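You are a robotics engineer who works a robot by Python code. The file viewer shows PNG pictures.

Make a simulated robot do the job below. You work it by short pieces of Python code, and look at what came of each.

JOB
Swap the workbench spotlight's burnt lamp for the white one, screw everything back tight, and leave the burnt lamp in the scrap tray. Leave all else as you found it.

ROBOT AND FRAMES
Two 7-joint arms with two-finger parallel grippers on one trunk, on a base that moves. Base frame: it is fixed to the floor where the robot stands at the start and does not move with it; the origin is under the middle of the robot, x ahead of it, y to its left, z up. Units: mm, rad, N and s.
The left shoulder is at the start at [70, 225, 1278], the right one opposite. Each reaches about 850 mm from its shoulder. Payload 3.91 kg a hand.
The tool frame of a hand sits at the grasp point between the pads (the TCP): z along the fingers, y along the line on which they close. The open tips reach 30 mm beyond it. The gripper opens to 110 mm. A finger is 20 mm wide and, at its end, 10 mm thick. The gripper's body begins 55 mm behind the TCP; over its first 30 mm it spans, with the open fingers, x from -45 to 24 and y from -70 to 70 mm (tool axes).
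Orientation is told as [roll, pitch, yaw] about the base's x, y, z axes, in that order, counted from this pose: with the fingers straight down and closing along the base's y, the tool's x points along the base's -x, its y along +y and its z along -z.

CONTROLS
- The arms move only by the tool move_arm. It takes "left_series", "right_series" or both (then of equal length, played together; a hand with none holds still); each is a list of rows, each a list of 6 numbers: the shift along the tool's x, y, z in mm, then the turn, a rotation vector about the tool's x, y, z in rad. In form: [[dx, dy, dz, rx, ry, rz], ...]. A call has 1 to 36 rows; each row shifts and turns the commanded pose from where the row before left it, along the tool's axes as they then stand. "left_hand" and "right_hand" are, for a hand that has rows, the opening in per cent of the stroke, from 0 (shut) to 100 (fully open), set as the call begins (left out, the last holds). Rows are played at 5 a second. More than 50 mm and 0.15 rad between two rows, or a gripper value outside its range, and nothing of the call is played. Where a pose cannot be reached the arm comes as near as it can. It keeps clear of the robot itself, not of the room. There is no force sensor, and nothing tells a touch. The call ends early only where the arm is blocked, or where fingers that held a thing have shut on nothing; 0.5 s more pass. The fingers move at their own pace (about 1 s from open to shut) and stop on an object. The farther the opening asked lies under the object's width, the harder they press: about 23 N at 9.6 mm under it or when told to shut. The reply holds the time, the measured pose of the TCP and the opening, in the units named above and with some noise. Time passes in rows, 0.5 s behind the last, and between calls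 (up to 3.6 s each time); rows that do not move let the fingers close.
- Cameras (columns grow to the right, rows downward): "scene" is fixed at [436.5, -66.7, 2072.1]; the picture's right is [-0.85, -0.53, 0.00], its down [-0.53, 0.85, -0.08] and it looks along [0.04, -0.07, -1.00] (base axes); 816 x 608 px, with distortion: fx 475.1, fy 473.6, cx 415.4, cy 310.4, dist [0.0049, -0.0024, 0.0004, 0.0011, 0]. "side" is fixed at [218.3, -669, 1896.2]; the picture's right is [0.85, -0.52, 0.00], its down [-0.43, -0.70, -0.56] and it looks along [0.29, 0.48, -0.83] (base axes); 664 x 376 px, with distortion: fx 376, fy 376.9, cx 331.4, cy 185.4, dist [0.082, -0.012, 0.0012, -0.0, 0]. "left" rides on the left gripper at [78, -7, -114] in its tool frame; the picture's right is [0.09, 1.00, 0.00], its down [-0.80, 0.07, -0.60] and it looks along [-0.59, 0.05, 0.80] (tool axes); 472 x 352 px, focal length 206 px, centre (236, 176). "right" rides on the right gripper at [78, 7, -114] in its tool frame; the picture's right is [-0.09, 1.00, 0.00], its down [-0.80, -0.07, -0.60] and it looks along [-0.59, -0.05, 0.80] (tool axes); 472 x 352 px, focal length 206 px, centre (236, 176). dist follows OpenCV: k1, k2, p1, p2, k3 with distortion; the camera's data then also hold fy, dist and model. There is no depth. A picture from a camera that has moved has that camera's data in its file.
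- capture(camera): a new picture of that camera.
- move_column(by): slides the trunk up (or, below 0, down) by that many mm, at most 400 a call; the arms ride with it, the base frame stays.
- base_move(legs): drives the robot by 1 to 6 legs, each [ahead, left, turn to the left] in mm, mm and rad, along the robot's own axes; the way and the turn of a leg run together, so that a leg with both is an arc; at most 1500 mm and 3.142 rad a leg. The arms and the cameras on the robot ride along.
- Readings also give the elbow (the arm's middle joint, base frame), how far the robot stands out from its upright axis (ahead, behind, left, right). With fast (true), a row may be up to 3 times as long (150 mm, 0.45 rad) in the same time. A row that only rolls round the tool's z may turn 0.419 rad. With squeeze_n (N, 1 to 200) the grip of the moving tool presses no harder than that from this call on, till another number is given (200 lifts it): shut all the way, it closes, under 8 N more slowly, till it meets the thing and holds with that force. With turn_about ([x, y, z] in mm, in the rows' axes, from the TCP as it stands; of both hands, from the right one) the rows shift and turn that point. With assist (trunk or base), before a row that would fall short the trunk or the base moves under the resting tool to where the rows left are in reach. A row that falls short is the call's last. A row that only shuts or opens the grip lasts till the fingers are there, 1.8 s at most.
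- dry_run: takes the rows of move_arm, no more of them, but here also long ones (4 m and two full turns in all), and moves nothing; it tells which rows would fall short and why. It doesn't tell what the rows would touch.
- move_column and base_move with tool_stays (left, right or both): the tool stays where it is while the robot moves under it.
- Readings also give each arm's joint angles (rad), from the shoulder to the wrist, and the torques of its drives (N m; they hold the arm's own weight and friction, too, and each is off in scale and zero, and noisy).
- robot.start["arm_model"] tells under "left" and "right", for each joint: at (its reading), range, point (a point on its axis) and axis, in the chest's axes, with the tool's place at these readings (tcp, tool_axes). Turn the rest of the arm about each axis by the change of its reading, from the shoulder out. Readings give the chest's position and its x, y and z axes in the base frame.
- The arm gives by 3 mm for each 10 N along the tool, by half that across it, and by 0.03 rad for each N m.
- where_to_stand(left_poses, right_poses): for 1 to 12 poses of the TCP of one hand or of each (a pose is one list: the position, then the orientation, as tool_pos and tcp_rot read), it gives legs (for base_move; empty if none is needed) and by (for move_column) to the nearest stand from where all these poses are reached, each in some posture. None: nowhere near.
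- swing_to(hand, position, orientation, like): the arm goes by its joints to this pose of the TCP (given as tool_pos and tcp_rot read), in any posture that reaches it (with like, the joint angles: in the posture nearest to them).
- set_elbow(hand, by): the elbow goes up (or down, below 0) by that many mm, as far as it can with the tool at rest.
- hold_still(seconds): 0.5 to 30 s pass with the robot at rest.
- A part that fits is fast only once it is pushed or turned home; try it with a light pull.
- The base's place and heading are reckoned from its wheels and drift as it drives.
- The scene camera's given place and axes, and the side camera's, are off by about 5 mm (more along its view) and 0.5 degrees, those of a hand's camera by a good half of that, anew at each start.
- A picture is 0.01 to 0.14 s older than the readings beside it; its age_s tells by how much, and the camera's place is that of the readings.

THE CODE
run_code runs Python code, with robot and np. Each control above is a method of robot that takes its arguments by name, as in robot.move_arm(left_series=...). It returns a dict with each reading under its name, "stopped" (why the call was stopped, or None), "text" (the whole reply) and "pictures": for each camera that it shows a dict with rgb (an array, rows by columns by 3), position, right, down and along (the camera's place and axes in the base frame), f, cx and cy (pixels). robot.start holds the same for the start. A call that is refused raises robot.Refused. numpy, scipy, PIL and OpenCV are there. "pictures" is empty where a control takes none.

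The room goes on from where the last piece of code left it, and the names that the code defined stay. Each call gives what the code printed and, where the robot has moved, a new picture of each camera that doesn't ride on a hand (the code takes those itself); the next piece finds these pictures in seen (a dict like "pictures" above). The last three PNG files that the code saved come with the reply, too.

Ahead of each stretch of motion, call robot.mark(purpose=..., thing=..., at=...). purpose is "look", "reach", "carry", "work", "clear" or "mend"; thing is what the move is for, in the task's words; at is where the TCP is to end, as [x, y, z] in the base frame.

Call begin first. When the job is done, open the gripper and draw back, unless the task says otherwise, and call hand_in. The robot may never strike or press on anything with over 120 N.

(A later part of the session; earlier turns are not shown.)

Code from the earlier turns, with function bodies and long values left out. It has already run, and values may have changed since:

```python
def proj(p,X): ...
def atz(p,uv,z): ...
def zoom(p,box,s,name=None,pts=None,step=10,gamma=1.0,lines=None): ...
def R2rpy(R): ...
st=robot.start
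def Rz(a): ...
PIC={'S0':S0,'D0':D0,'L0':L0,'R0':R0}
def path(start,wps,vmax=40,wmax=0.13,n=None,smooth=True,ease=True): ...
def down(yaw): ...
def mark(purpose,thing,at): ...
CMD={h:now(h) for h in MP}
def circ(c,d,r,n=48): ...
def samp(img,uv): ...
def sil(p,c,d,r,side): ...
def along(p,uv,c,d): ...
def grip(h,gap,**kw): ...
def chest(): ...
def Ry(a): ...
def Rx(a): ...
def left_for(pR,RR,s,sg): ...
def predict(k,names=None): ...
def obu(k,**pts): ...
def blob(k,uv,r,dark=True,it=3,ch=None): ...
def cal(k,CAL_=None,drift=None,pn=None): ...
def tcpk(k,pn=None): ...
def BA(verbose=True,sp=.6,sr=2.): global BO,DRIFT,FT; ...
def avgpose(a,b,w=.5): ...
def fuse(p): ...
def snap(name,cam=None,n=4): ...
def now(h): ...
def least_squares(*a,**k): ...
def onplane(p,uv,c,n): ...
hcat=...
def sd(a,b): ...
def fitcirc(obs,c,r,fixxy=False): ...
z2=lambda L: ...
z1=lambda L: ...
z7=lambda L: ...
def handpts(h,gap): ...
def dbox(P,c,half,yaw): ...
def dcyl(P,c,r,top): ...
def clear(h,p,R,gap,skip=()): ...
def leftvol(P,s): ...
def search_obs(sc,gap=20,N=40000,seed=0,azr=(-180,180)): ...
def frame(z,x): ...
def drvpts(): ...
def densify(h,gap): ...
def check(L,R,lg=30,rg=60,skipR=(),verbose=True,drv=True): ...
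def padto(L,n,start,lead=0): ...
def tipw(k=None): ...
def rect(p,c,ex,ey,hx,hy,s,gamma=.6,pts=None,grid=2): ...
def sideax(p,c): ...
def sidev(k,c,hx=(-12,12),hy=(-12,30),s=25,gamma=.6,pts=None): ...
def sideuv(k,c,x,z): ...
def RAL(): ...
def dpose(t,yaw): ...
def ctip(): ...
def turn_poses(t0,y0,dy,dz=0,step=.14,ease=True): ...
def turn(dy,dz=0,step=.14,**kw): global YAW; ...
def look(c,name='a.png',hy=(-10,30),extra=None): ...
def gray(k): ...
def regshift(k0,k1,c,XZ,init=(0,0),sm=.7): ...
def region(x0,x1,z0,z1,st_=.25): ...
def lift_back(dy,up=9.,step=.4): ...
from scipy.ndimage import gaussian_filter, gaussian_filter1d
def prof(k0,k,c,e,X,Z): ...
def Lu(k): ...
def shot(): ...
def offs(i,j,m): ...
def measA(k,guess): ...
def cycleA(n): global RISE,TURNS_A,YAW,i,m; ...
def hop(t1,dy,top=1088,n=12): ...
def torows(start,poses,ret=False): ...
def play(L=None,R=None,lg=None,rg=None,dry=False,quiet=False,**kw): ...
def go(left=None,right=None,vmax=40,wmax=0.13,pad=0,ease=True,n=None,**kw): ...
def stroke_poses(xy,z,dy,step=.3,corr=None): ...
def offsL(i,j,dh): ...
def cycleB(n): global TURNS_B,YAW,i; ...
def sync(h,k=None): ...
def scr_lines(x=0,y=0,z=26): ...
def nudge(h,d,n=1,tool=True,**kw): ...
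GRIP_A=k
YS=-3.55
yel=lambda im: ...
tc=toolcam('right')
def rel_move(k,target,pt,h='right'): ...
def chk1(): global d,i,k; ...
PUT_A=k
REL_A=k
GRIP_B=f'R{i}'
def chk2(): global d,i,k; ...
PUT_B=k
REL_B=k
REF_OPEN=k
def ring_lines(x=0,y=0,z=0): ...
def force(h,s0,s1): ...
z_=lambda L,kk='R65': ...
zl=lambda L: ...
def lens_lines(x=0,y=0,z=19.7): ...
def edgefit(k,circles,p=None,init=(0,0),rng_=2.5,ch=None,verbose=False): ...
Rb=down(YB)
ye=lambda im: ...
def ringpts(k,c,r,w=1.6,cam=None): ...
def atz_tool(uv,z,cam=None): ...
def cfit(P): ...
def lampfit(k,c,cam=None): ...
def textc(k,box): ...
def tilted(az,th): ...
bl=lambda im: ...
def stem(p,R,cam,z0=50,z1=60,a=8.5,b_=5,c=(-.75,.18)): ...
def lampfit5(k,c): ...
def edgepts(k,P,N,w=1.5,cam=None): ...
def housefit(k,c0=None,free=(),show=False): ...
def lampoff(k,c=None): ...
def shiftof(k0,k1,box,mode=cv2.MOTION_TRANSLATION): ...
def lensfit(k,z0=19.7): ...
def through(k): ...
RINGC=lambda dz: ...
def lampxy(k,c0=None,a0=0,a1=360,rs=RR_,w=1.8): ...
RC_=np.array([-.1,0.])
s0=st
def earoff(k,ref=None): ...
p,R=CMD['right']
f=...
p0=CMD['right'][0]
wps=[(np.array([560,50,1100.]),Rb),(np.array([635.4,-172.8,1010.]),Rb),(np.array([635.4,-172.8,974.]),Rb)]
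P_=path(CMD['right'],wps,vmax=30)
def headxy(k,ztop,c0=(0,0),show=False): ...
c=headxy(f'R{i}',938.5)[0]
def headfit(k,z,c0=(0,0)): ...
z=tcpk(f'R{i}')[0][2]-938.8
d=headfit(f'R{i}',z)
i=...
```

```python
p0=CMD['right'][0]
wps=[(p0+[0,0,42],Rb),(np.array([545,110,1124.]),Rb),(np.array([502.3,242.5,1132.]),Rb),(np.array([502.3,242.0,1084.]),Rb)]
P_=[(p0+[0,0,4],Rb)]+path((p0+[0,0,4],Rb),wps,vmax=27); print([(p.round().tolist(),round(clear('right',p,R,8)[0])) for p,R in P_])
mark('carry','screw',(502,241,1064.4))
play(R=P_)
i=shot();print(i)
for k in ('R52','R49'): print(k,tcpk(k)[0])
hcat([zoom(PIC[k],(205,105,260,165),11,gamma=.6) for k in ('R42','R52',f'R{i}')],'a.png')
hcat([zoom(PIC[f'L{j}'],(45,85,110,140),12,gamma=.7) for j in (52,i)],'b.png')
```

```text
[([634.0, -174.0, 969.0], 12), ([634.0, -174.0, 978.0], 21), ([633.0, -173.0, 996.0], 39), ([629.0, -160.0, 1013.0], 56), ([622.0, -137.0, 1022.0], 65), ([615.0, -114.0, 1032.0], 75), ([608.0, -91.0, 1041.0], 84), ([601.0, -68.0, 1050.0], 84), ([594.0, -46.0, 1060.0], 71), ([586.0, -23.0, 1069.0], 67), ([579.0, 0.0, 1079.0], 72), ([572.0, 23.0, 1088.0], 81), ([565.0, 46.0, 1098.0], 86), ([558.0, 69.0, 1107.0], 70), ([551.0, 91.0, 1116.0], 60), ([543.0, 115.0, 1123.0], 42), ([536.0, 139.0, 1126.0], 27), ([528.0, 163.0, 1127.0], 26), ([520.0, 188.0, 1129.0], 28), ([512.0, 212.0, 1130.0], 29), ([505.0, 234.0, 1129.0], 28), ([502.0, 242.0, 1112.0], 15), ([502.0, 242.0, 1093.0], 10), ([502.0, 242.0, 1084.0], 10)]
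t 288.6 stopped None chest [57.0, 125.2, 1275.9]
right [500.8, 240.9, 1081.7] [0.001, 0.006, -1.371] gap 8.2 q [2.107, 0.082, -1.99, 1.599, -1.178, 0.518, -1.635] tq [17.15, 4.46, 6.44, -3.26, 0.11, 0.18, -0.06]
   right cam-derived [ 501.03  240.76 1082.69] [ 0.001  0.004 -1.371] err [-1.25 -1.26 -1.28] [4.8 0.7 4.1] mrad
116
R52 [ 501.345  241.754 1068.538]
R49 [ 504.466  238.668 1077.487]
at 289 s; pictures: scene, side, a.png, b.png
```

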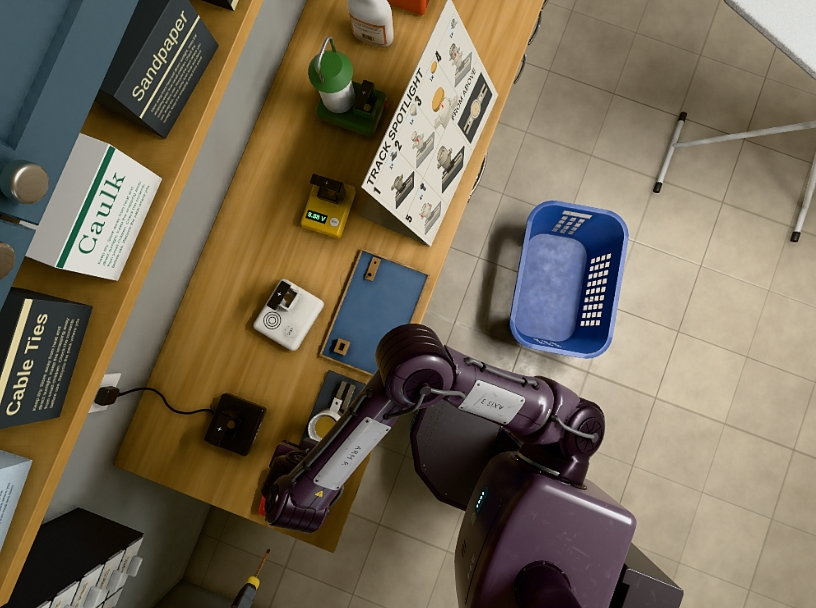

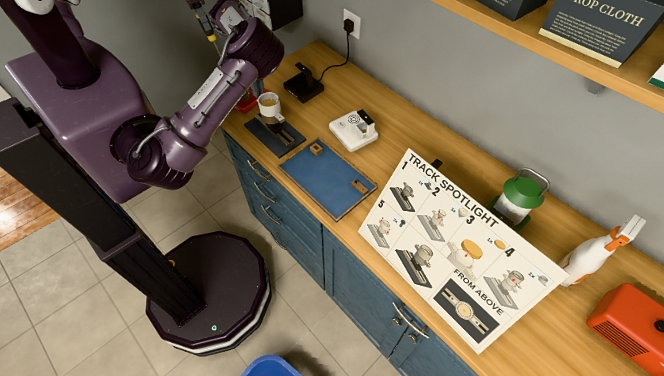

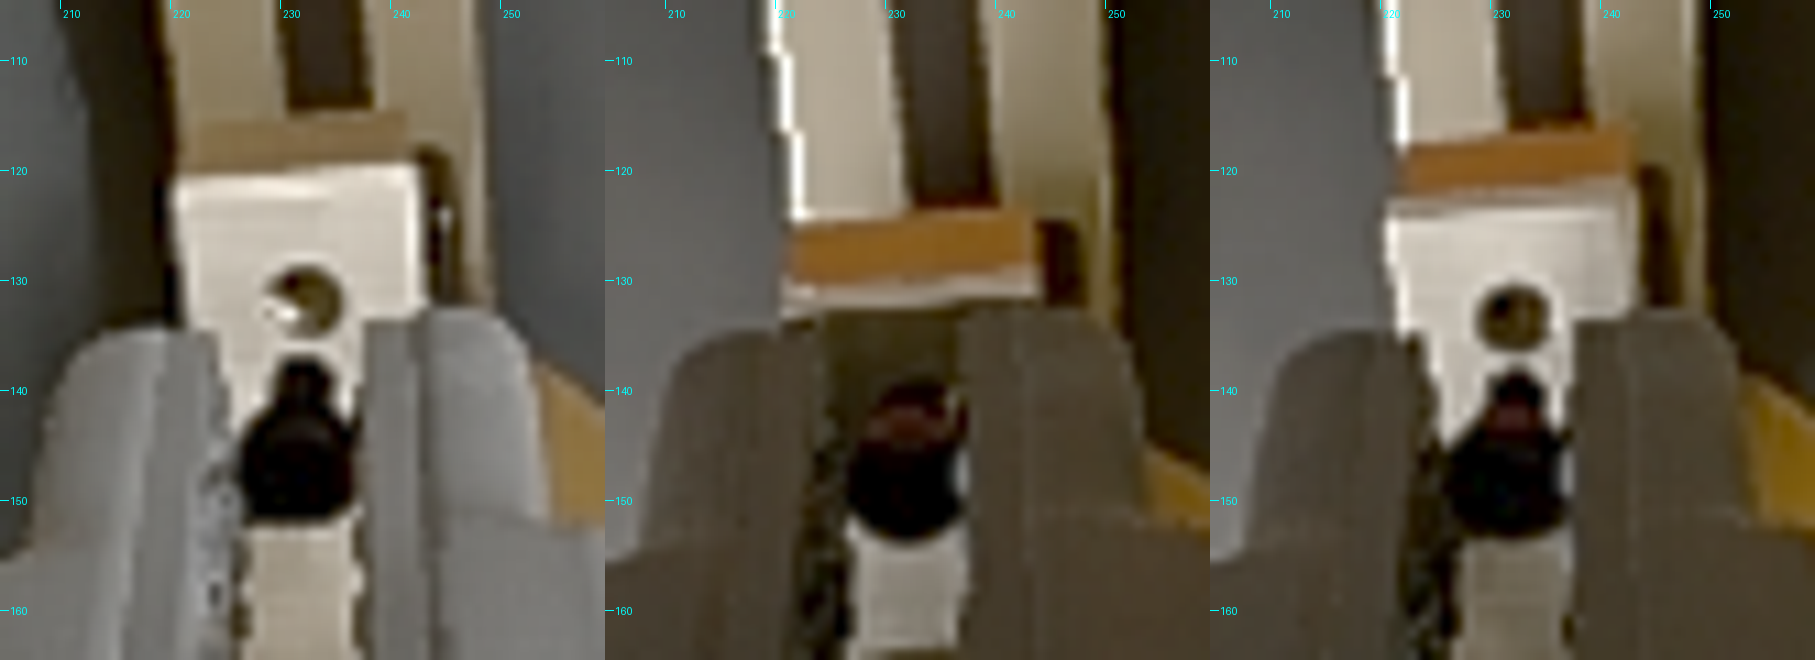

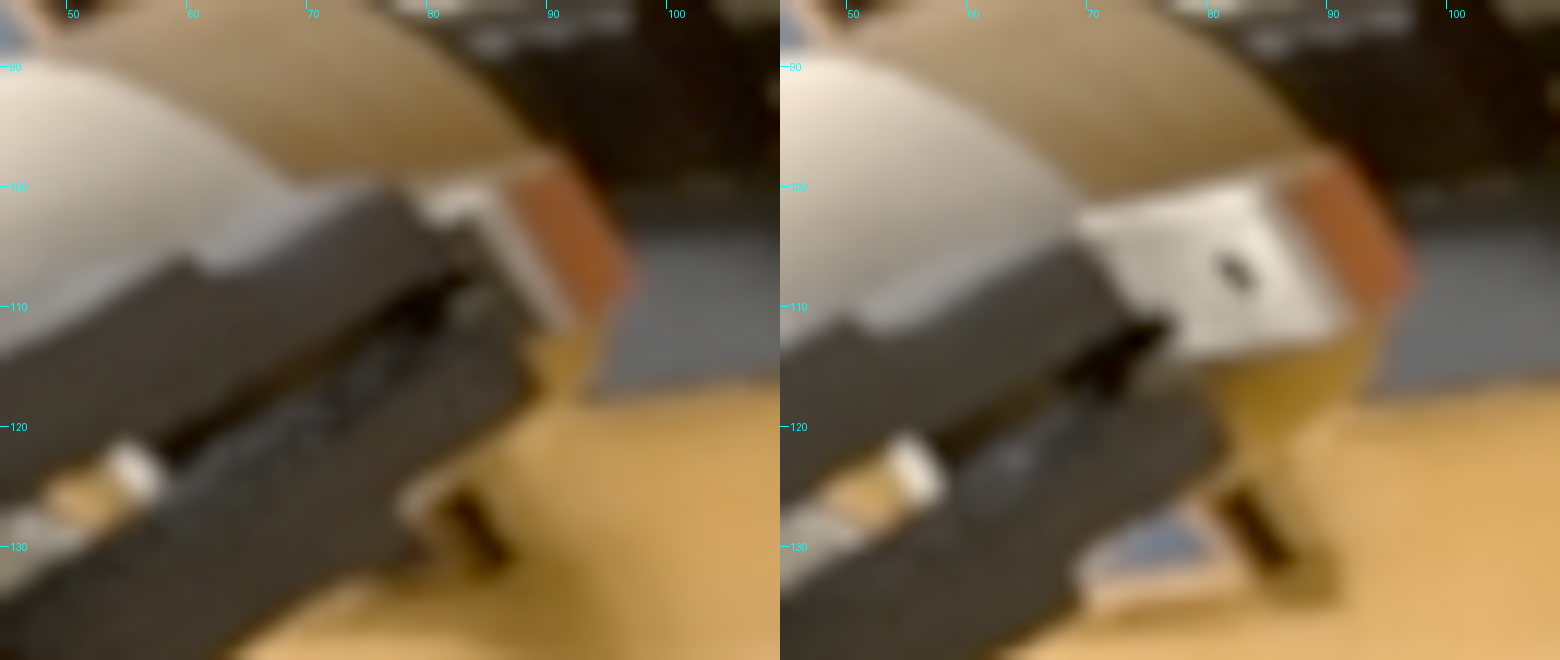

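```python
def endfit(k,z): return edgefit(k,[([0,0,z],2.2,-100,101)],rng_=1.5)
def holefit(k):
    p,R=tcpk(k); z=p[2]-1031.8; return np.r_[edgefit(k,[([0,0,z],3,0,360)],rng_=2.5),z]
for k,z in (('R42',38.8),('R116',38.3)):
    e=endfit(k,z); h=holefit(k); p,R=tcpk(k); print(k,'head',headfit(k,z-12.5).round(2),'end',e.round(2),'hole',h.round(2),'shift',(R.T@((R@(h-np.r_[e,z]))*[1,1,0])).round(2))
zoom(PIC['R116'],(215,115,250,160),20,'a.png',gamma=.6,lines=[proj(tc,circ(h,[0,0,1],3)),proj(tc,circ(np.r_[e,38.3],[0,0,1],2.2))])
def bossu(k):
    """lateral place of the boss's end face (tool y) and place of its lower edge (tool x)"""
    p,R=tcpk(k); cam=cal(k); s=1 if p[1]>190 else -1; Q=Rz(.203); c=np.array([511.9,189.7,0.]); out=[]
    y=np.arange(-2,5,.5)*s
    P=c+np.c_[y,0*y+61.3*s,0*y+1016]@Q.T; uv,q=edgepts(k,P,np.tile(Q[:,1],(len(y),1)),w=2.5,cam=cam); X=np.mean([atz(cam,u,1016) for u in uv],0); along=(X-c)@Q[:,1]-61.3*s
    # track slot, seen beyond the boss
    yy=np.arange(8,26,1.)*s*-1+ (0); res=[]
    g=gaussian_filter(np.log(PIC[k]['rgb'].astype(float).mean(2)+10),.5); v0=int(uv[:,1].mean())
    for v in range(v0-22,v0-4):
        u=np.arange(222,246); w=np.clip((np.median(g[v,u])+g[v,u].min())/2+.25-g[v,u],0,.5); res.append(atz(cam,np.array([(u*w).sum()/w.sum(),v]),945))
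    lat=np.mean([(X-c)@Q[:,0] for X in res])
    H=c+Q@[lat,along+51.7*s,1028]; return (R.T@(H-p)).round(2)
for k in ('R50','R51','R52','R116','R40','R41','R42'): print(k,bossu(k),headfit(k,26.3 if k not in('R50','R40') else 25.5).round(2))
```

```text
R42 head [ 0.5  -0.19] end [0.26 0.18] hole [ 0.64  0.42 52.47] shift [ 0.31  0.25 -0.  ]
R116 head [-0.43 -0.18] end [-0.51  0.24] hole [-0.01 -0.02 50.89] shift [ 0.56 -0.25  0.  ]
R50 [-1.69  1.1  35.87] [-0.42  0.54]
R51 [-1.61  1.14 36.38] [-0.59  0.05]
R52 [-1.82  1.41 40.53] [-0.63  0.11]
R116 [-1.08  1.12 54.68] [-0.72 -0.2 ]
R40 [ 0.29  0.79 35.48] [0.79 0.29]
R41 [ 0.1   0.05 36.52] [1.11 0.05]
R42 [-0.12  0.19 56.27] [ 0.5  -0.19]
at 289 s; pictures: a.png
```

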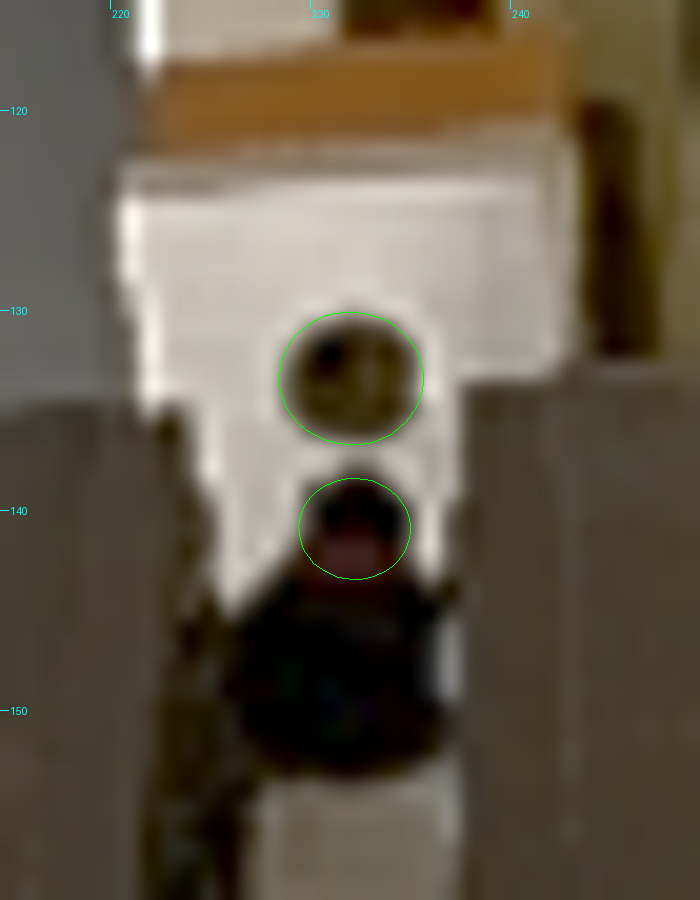

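```python
TB=np.array([-1.6,1.28]); s0=st
nudge('right',(.5,-.15,9.5),n=2)
i=shot(); d=bossu(f'R{i}')[:2]-TB; print(i,d)
if np.linalg.norm(d)<.55:
    p,R=CMD['right']; p=p+R@[d[0]*.8,d[1]*.8,0]; dz=tcpk(f'R{i}')[0][2]-1066.5
    play(R=[(p+[0,0,-dz*f],R) for f in (.3,.65,1)])
    i=shot(); d=bossu(f'R{i}')[:2]-TB; print(i,d,force('right',s0,st).round(1),headfit(f'R{i}',25.8))
hcat([zoom(PIC[k],(205,105,260,165),11,gamma=.6) for k in ('R52',f'R{i-1}',f'R{i}')],'a.png')
hcat([zoom(PIC[f'L{j}'],(45,85,110,140),12,gamma=.7) for j in (52,i)],'b.png')
```

```text
t 289.4 stopped None chest [57.2, 125.2, 1275.9]
right [501.6, 241.6, 1075.6] [-0.001, 0.004, -1.371] gap 8.2 q [2.091, 0.077, -1.998, 1.597, -1.169, 0.503, -1.632] tq [17.59, 3.08, 6.69, -3.94, 0.14, 0.22, 0.0]
   right cam-derived [ 501.2   241.62 1074.63] [-0.001  0.004 -1.372] err [-0.88 -0.87  0.16] [3.8 1.5 3.1] mrad
117 [ 0.49 -0.36]
at 289 s; pictures: scene, side, a.png, b.png
```

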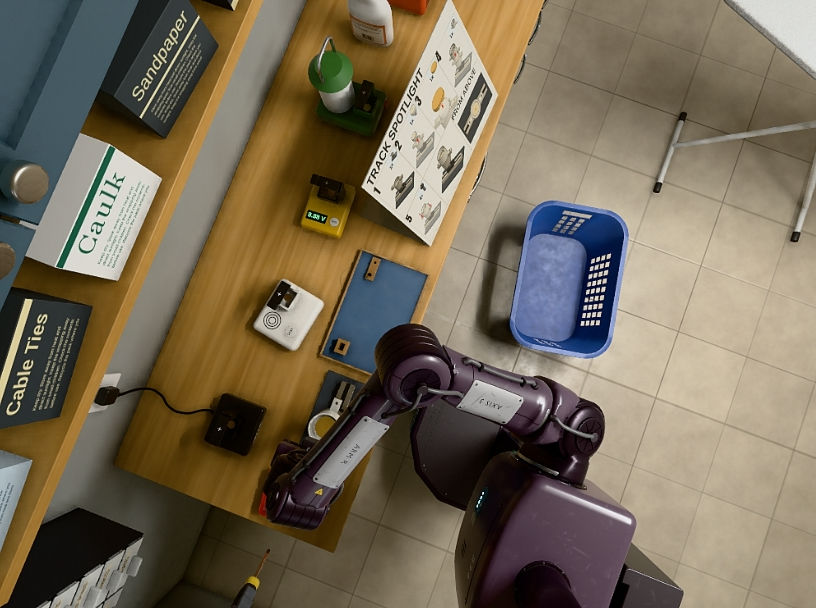

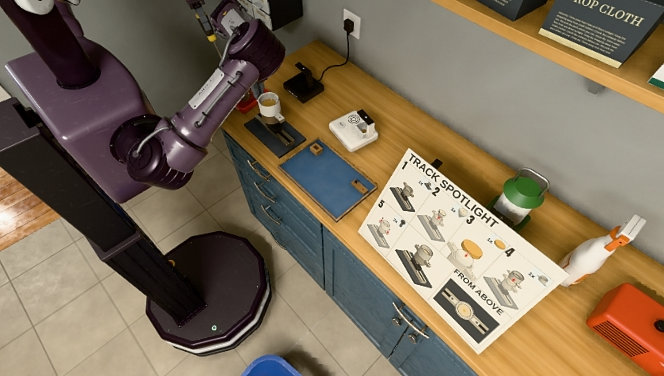

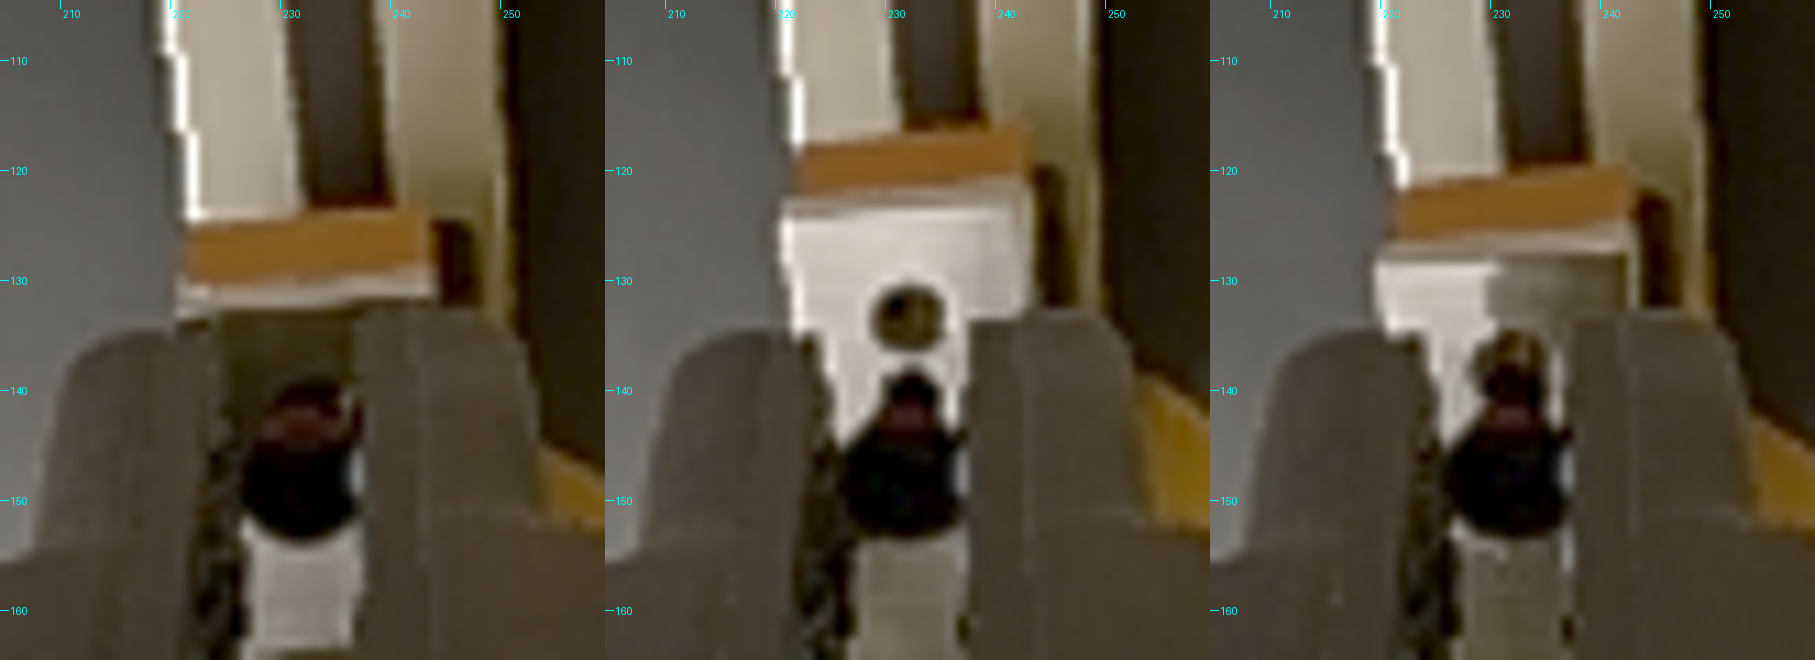

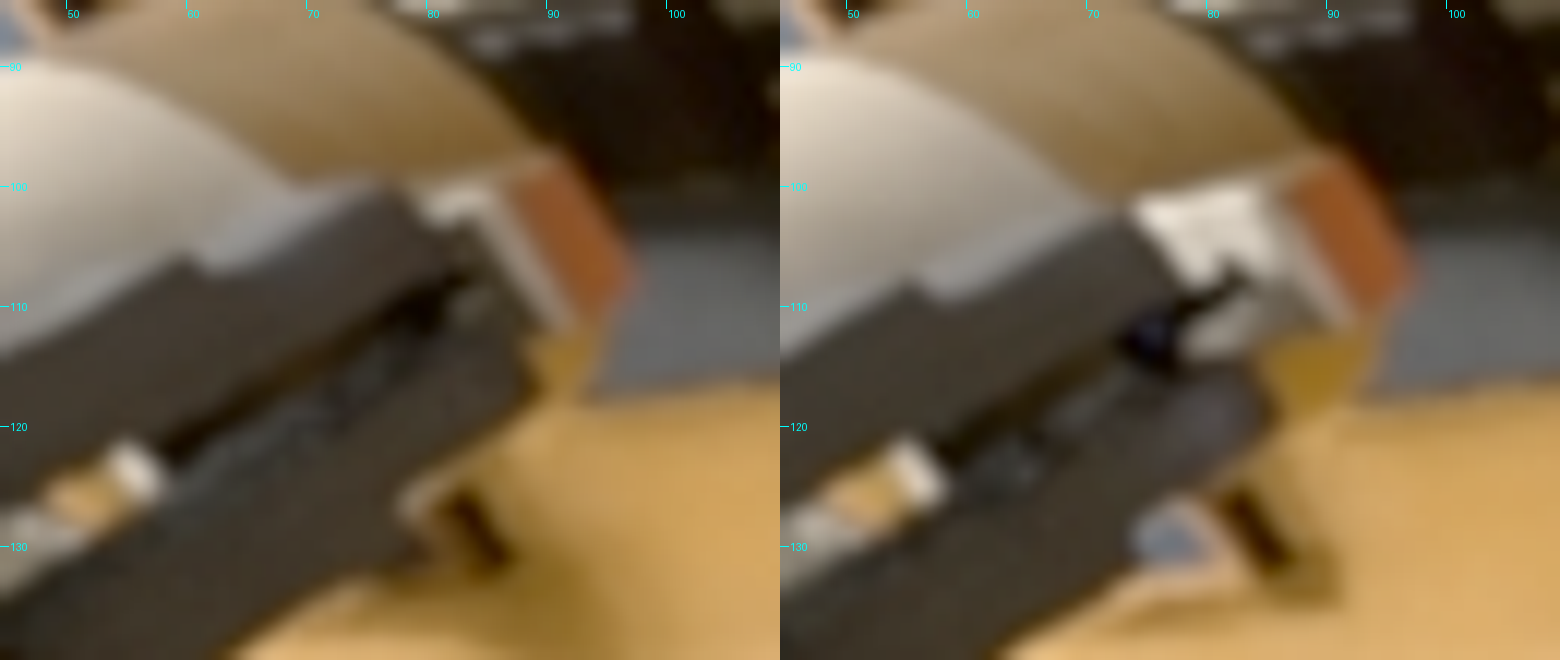

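```python
p,R=CMD['right']; p=p+R@[.5,-.4,0]
play(R=[(p+[0,0,-z],R) for z in (1.5,4,6,8)])
i=shot(); d=bossu(f'R{i}')[:2]-TB; print(i,d,force('right',s0,st).round(1),headfit(f'R{i}',25.8))
hcat([zoom(PIC[k],(205,105,260,165),11,gamma=.6) for k in ('R51','R52',f'R{i}')],'a.png')
hcat([zoom(PIC[f'L{j}'],(45,85,110,140),12,gamma=.7) for j in (51,i)],'b.png')
```

```text
t 291.1 stopped None chest [56.9, 124.8, 1275.9]
right [501.8, 243.1, 1065.8] [0.001, 0.004, -1.371] gap 8.2 q [2.075, 0.068, -2.004, 1.593, -1.161, 0.489, -1.627] tq [17.05, 2.9, 7.6, -3.38, 0.43, 0.2, -0.05]
   right cam-derived [ 501.23  242.67 1065.96] [ 0.001  0.003 -1.371] err [-0.36 -0.23 -0.51] [ 3.1 -0.6  3.8] mrad
118 [-0.87 -0.3 ] [ 0.7 -1.6 -0.3] [-0.315  0.015]
at 291 s; pictures: scene, side, a.png, b.png
```

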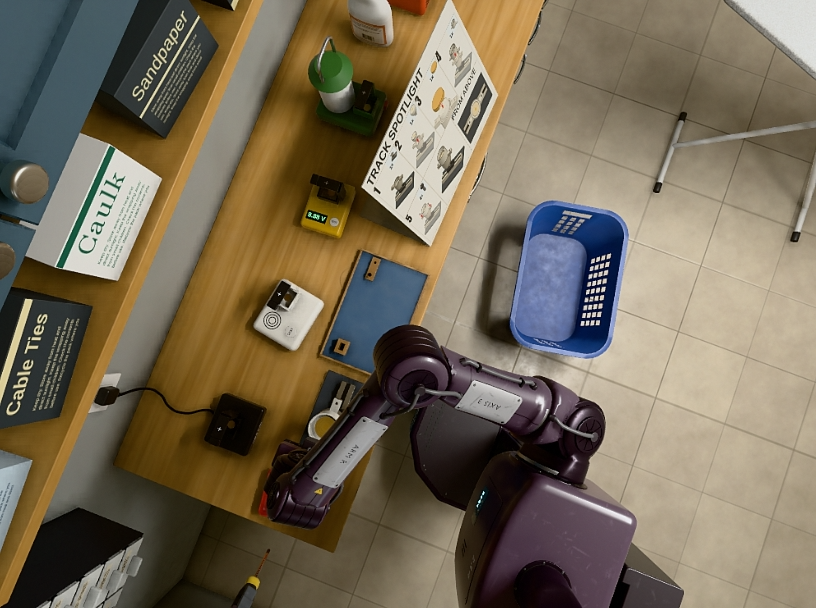

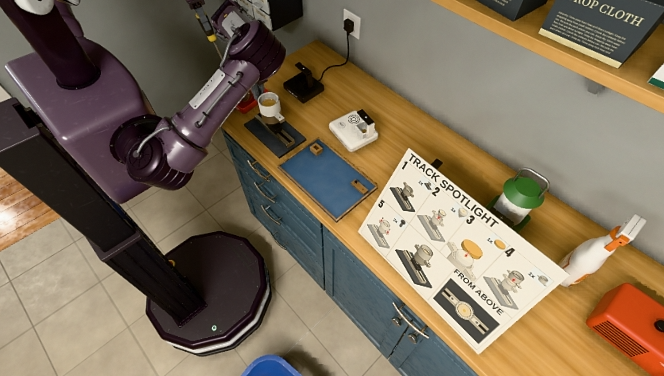

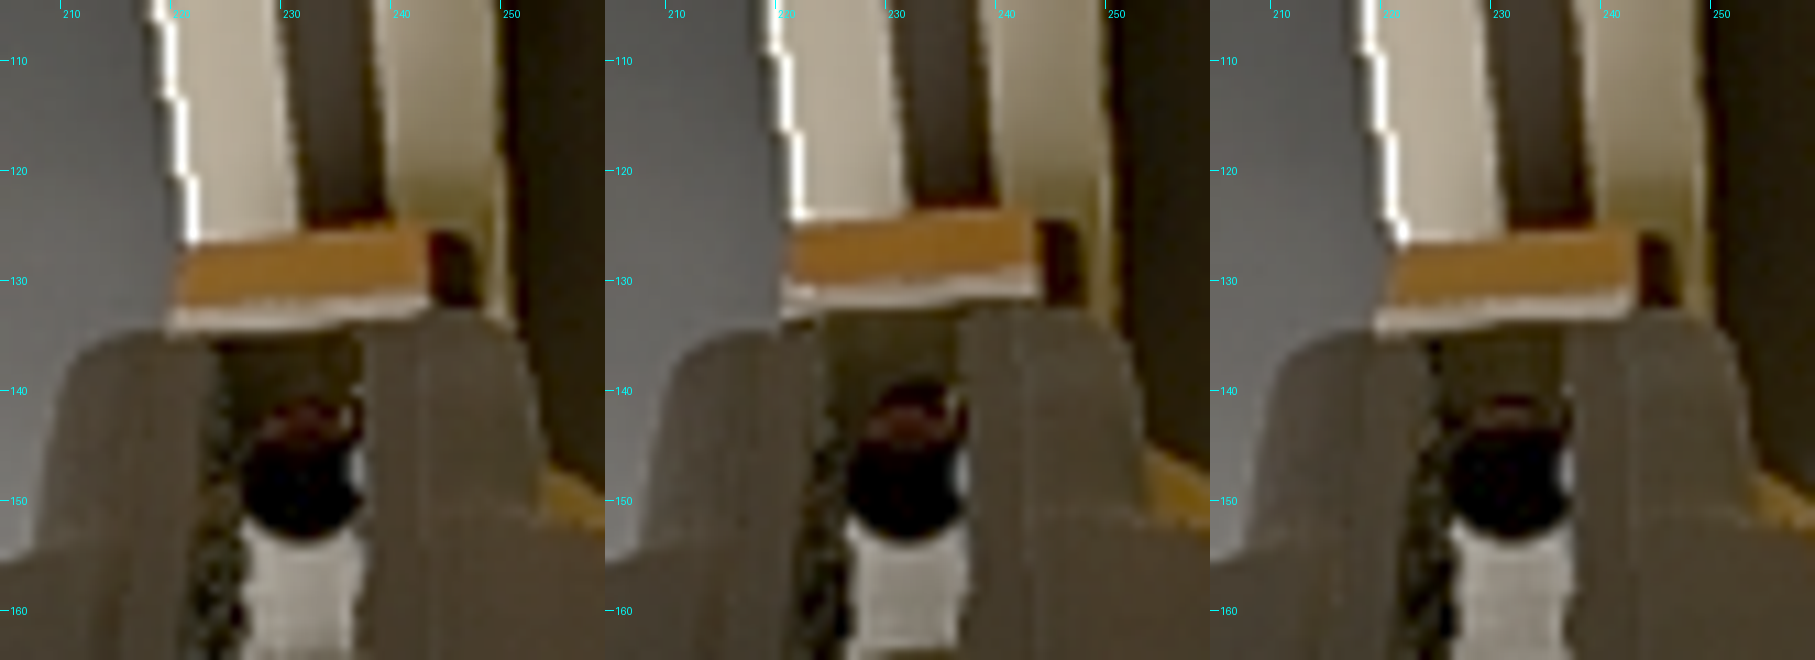

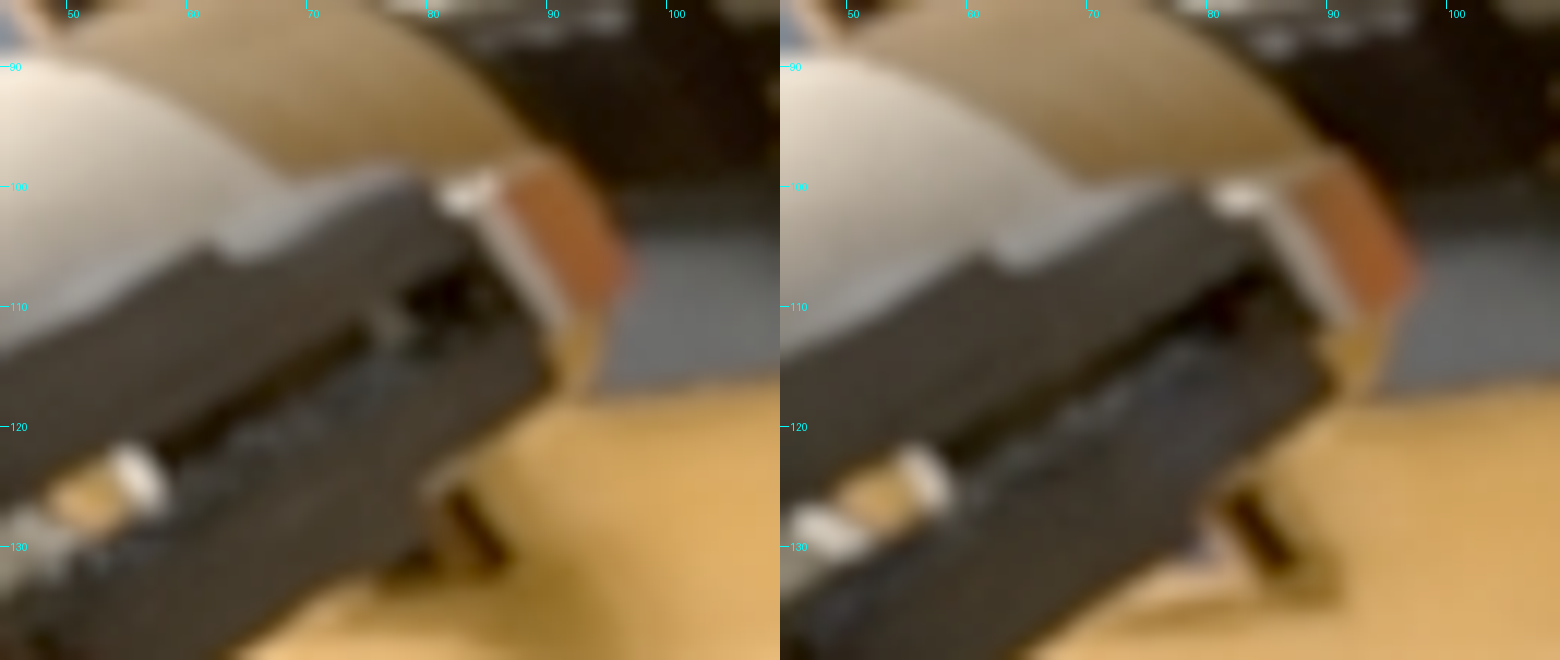

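```python
p,R=CMD['right']; p=p+R@[-.4,-.1,0]
play(R=[(p+[0,0,-z],R) for z in (1.8,3.2)])
i=shot(); d=bossu(f'R{i}')[:2]-TB; print(i,d,force('right',s0,st).round(1),headfit(f'R{i}',25.8))
hcat([zoom(PIC[k],(205,115,260,180),11,gamma=.6) for k in ('R51','R118',f'R{i}')],'a.png')
hcat([zoom(PIC[f'L{j}'],(45,85,110,140),12,gamma=.7) for j in (51,i)],'b.png')
```

```text
t 291.8 stopped None chest [57.2, 125.9, 1277.1]
right [501.0, 243.3, 1064.3] [0.001, 0.006, -1.371] gap 8.3 q [2.07, 0.073, -2.007, 1.599, -1.155, 0.48, -1.625] tq [16.23, 3.75, 6.17, -2.77, 0.1, 0.41, -0.06]
   right cam-derived [ 500.71  243.13 1064.42] [ 0.002  0.005 -1.371] err [-0.87  0.64  1.15] [ 5.9 -0.3  3.7] mrad
119 [-0.99 -0.66] [1.2 0.2 1.7] [-1.816 -0.054]
at 292 s; pictures: scene, side, a.png, b.png
```

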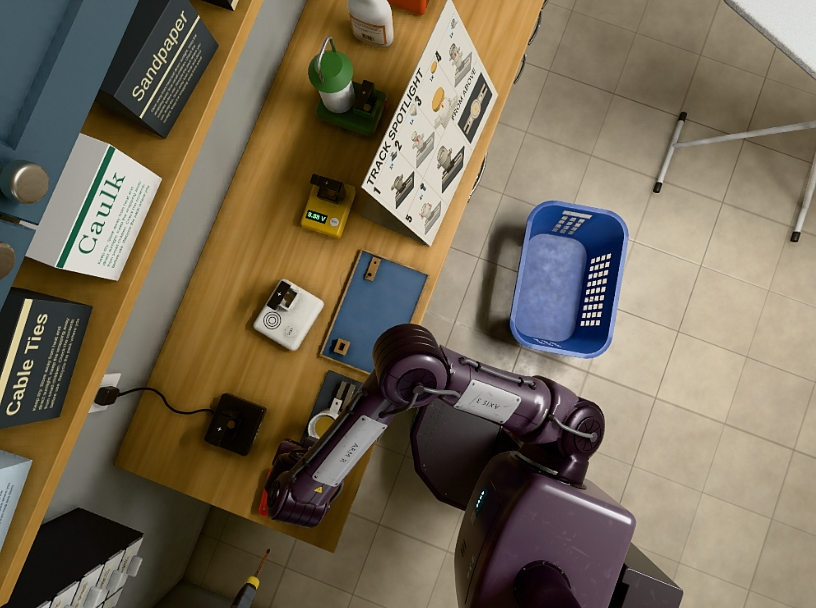

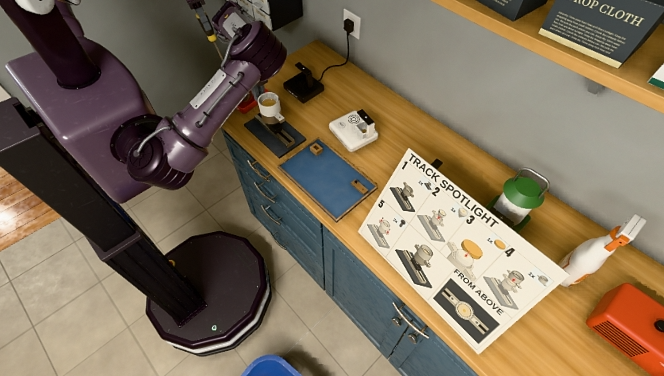

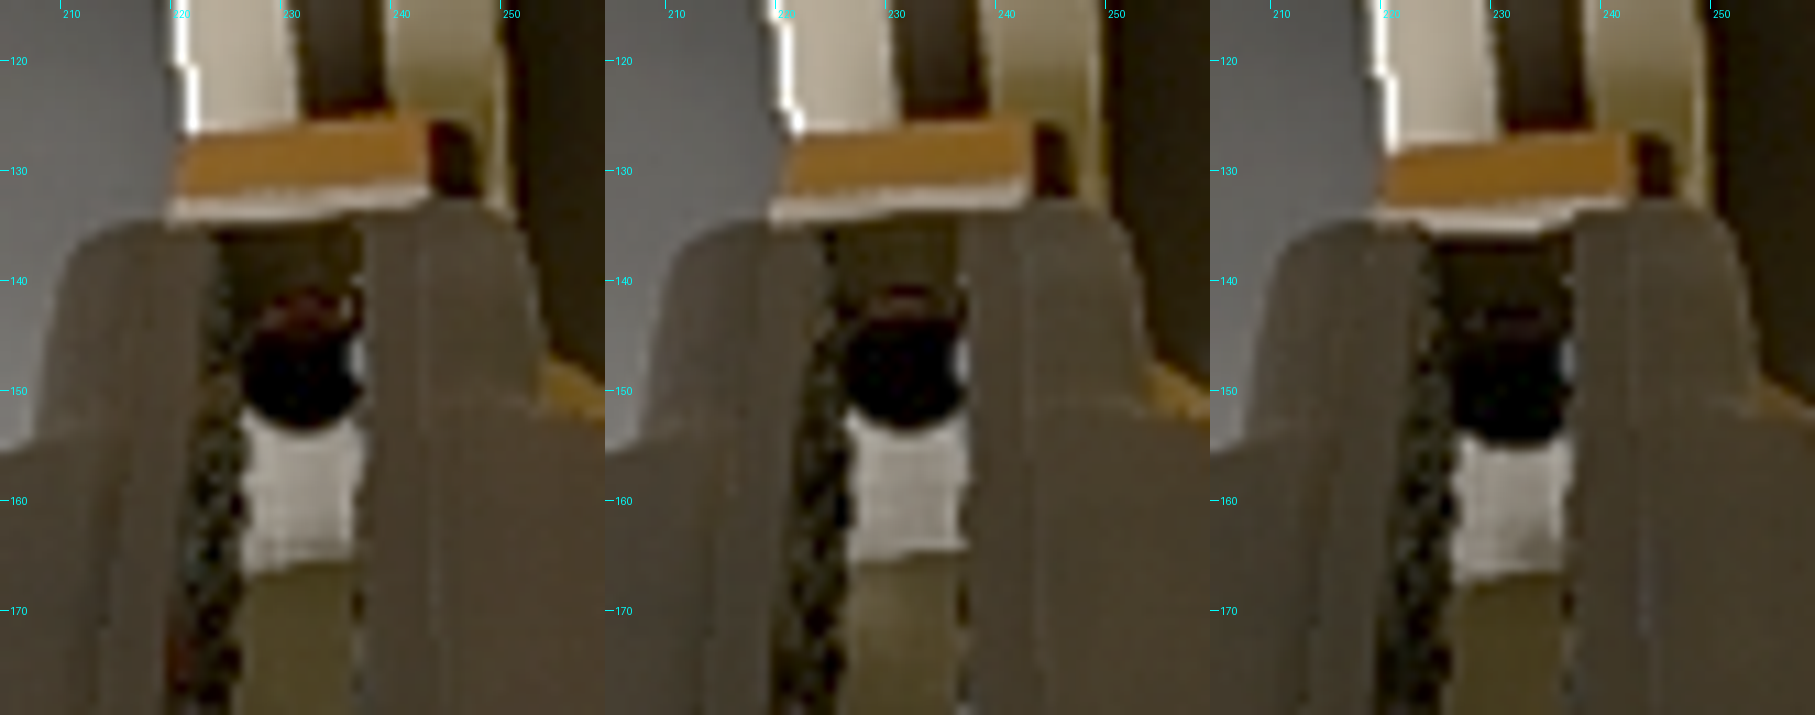

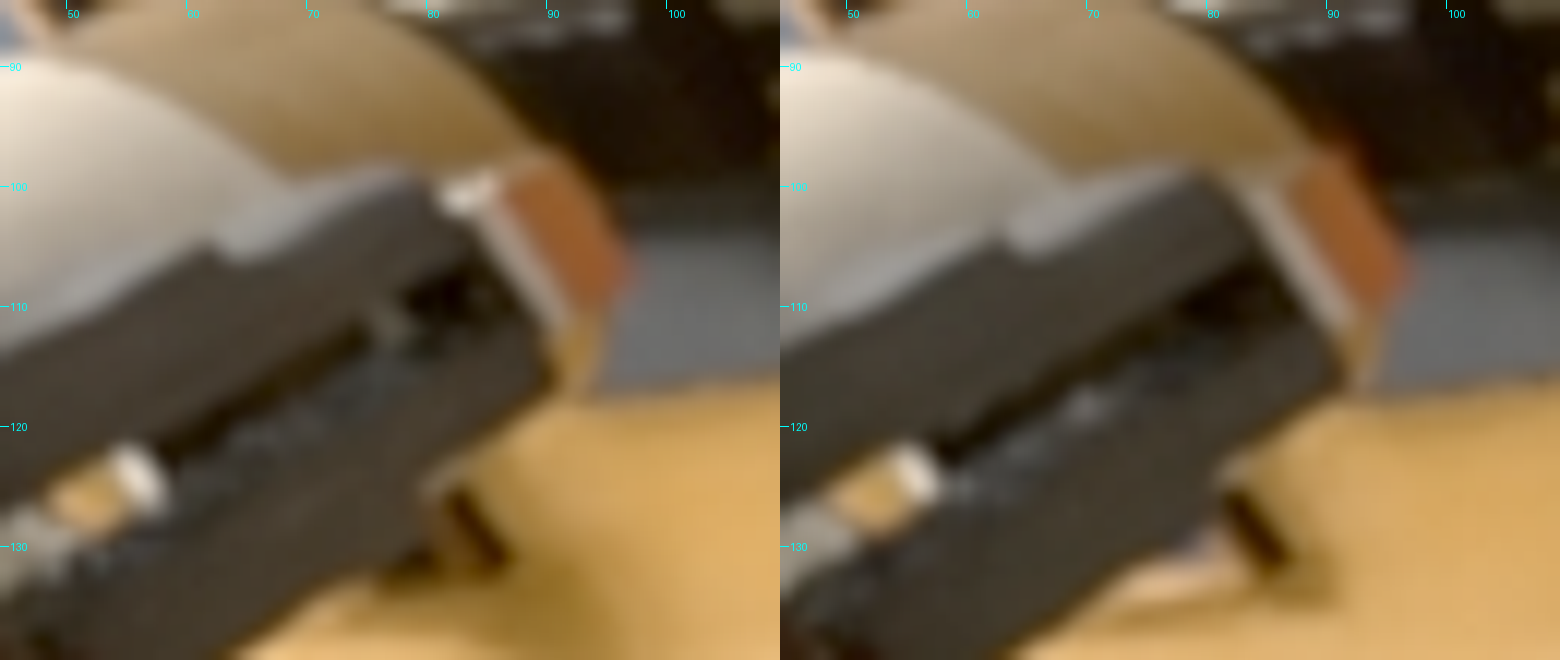

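```python
mark('clear','screw',(502,243,1112))
grip('right',18)
i=shot(); print(i,bossu(f'R{i}'),headfit(f'R{i}',25.5,(-1,0)),'ref',bossu('R50'),headfit('R50',25.5))
hcat([zoom(PIC[k],(205,115,260,180),11,gamma=.5) for k in ('R50',f'R{i}')],'a.png')
RS=down(YS); p0=CMD['right'][0]
wps=[(p0+[0,1,54],Rb),(np.array([560,90,1108.]),down(-2.3)),(np.array([629.2,-141.8,1015.]),RS),(np.array([629.2,-141.8,974.]),RS)]
P_=path(CMD['right'],wps,vmax=30); print([(p.round().tolist(),round(clear('right',p,R,18)[0])) for p,R in P_])
```

```text
t 293.1 stopped None chest [56.7, 125.2, 1278.0]
right [500.5, 242.9, 1063.9] [0.001, 0.004, -1.371] gap 18.0 q [2.068, 0.072, -2.007, 1.599, -1.155, 0.48, -1.625] tq [17.95, 4.3, 7.33, -3.37, 0.04, 0.11, -0.09]
   right cam-derived [ 500.24  242.72 1064.  ] [ 0.001  0.004 -1.371] err [-1.33  0.24  0.73] [ 4.5 -0.3  3.7] mrad
120 [-2.67  1.06 35.99] [-1.898  0.619] ref [-1.69  1.1  35.87] [-0.415  0.536]
[([502.0, 243.0, 1074.0], 9), ([502.0, 243.0, 1096.0], 11), ([504.0, 236.0, 1115.0], 14), ([512.0, 216.0, 1116.0], 15), ([520.0, 195.0, 1114.0], 13), ([528.0, 174.0, 1113.0], 12), ([536.0, 153.0, 1112.0], 11), ([544.0, 131.0, 1111.0], 15), ([552.0, 110.0, 1109.0], 34), ([560.0, 88.0, 1106.0], 50), ([567.0, 65.0, 1098.0], 62), ([575.0, 41.0, 1088.0], 81), ([582.0, 18.0, 1079.0], 72), ([589.0, -6.0, 1069.0], 62), ([596.0, -30.0, 1060.0], 58), ([603.0, -54.0, 1050.0], 65), ([610.0, -77.0, 1041.0], 79), ([617.0, -101.0, 1031.0], 74), ([624.0, -125.0, 1022.0], 64), ([629.0, -140.0, 1005.0], 40), ([629.0, -142.0, 984.0], 27), ([629.0, -142.0, 974.0], 17)]
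at 293 s; pictures: scene, side, a.png
```

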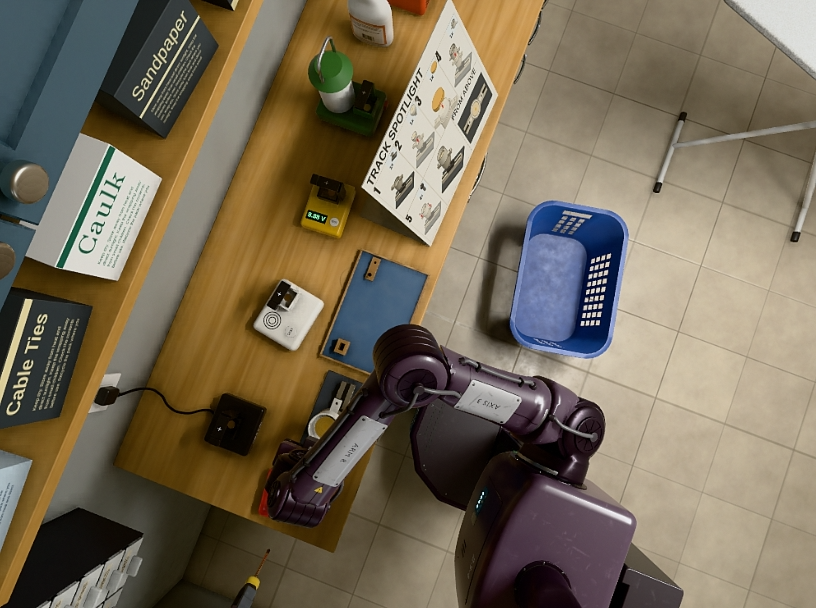

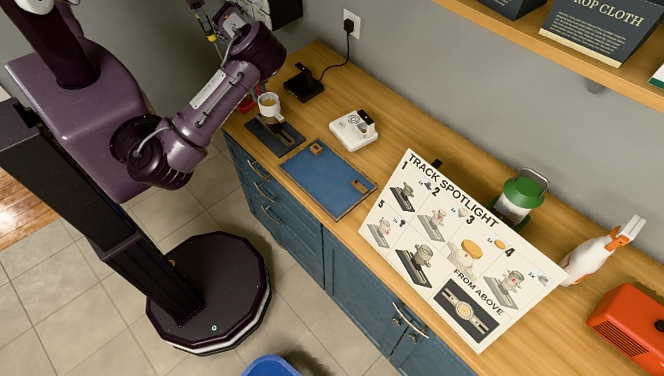

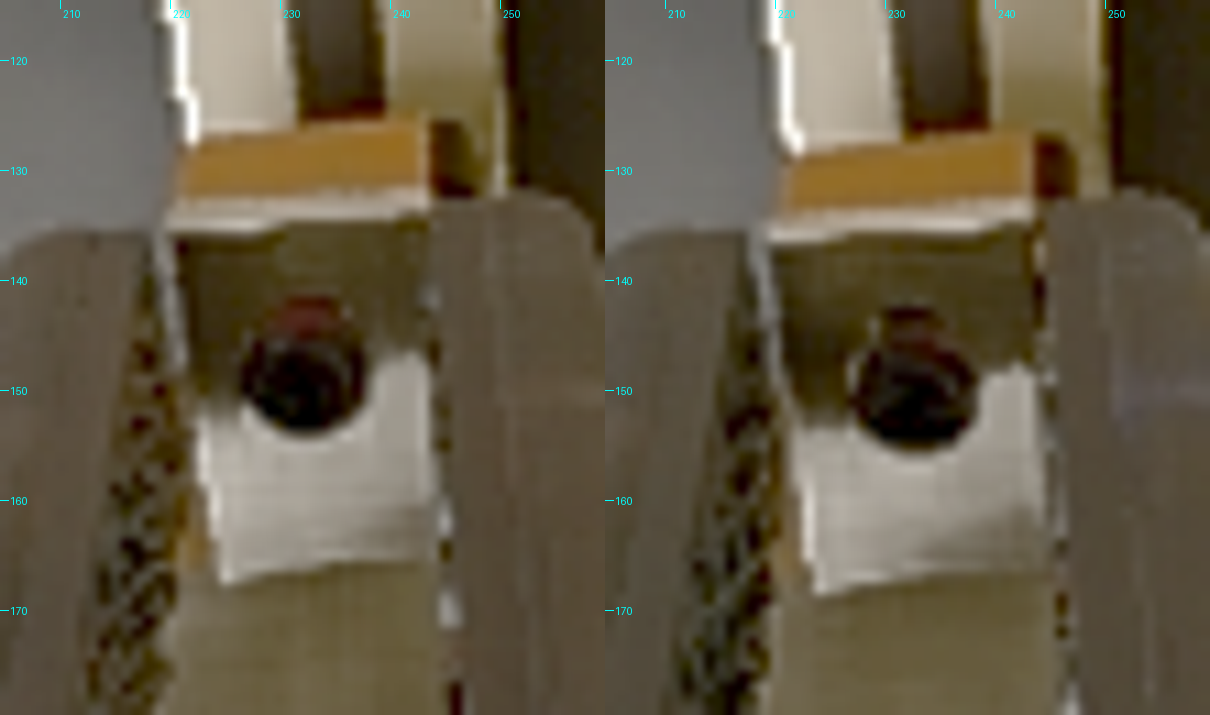

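```python
wps=[(p0+[0,1,61],Rb),(np.array([560,90,1112.]),down(-2.3)),(np.array([628.8,-142,1015.]),RS),(np.array([628.8,-142,974.]),RS)]
P_=[(p0+[0,0,4],Rb)]+path((p0+[0,0,4],Rb),wps,vmax=30)
mark('reach','screw',(629.5,-141.2,965))
play(R=P_)
i=shot();snap(f'S{i}',n=8);print(i)
z=tcpk(f'R{i}')[0][2]-938.8; d=headfit(f'R{i}',z); print(z,d,headfit(REL_A,24.8),headfit(PUT_A,26.3))
hcat([zoom(PIC[REL_A],(205,115,260,175),12,gamma=.6),zoom(PIC[f'R{i}'],(205,115,260,175),12,gamma=.6,lines=scr_lines(d[0],d[1],z-1.5))],'a.png')
hcat([zoom(PIC[f'L{j}'],(45,85,110,140),12,gamma=.7) for j in (47,i)],'b.png')
```

```text
t 298.7 stopped None chest [56.6, 122.7, 1277.4]
right [628.2, -139.8, 974.4] [-0.004, 0.001, 2.736] gap 18.0 q [1.937, 0.949, -2.241, 1.529, -1.204, 0.225, -0.417] tq [17.09, -3.42, 7.5, -1.19, 0.04, 0.06, 0.1]
   right cam-derived [ 628.02 -139.79  974.23] [-0.004  0.     2.735] err [-0.76  2.15  0.26] [ 3.4 -2.3  2.1] mrad
121
35.43195370503258 [2.068 0.728] [0.474 0.118] [0.491 0.046]
at 299 s; pictures: scene, side, a.png, b.png
```

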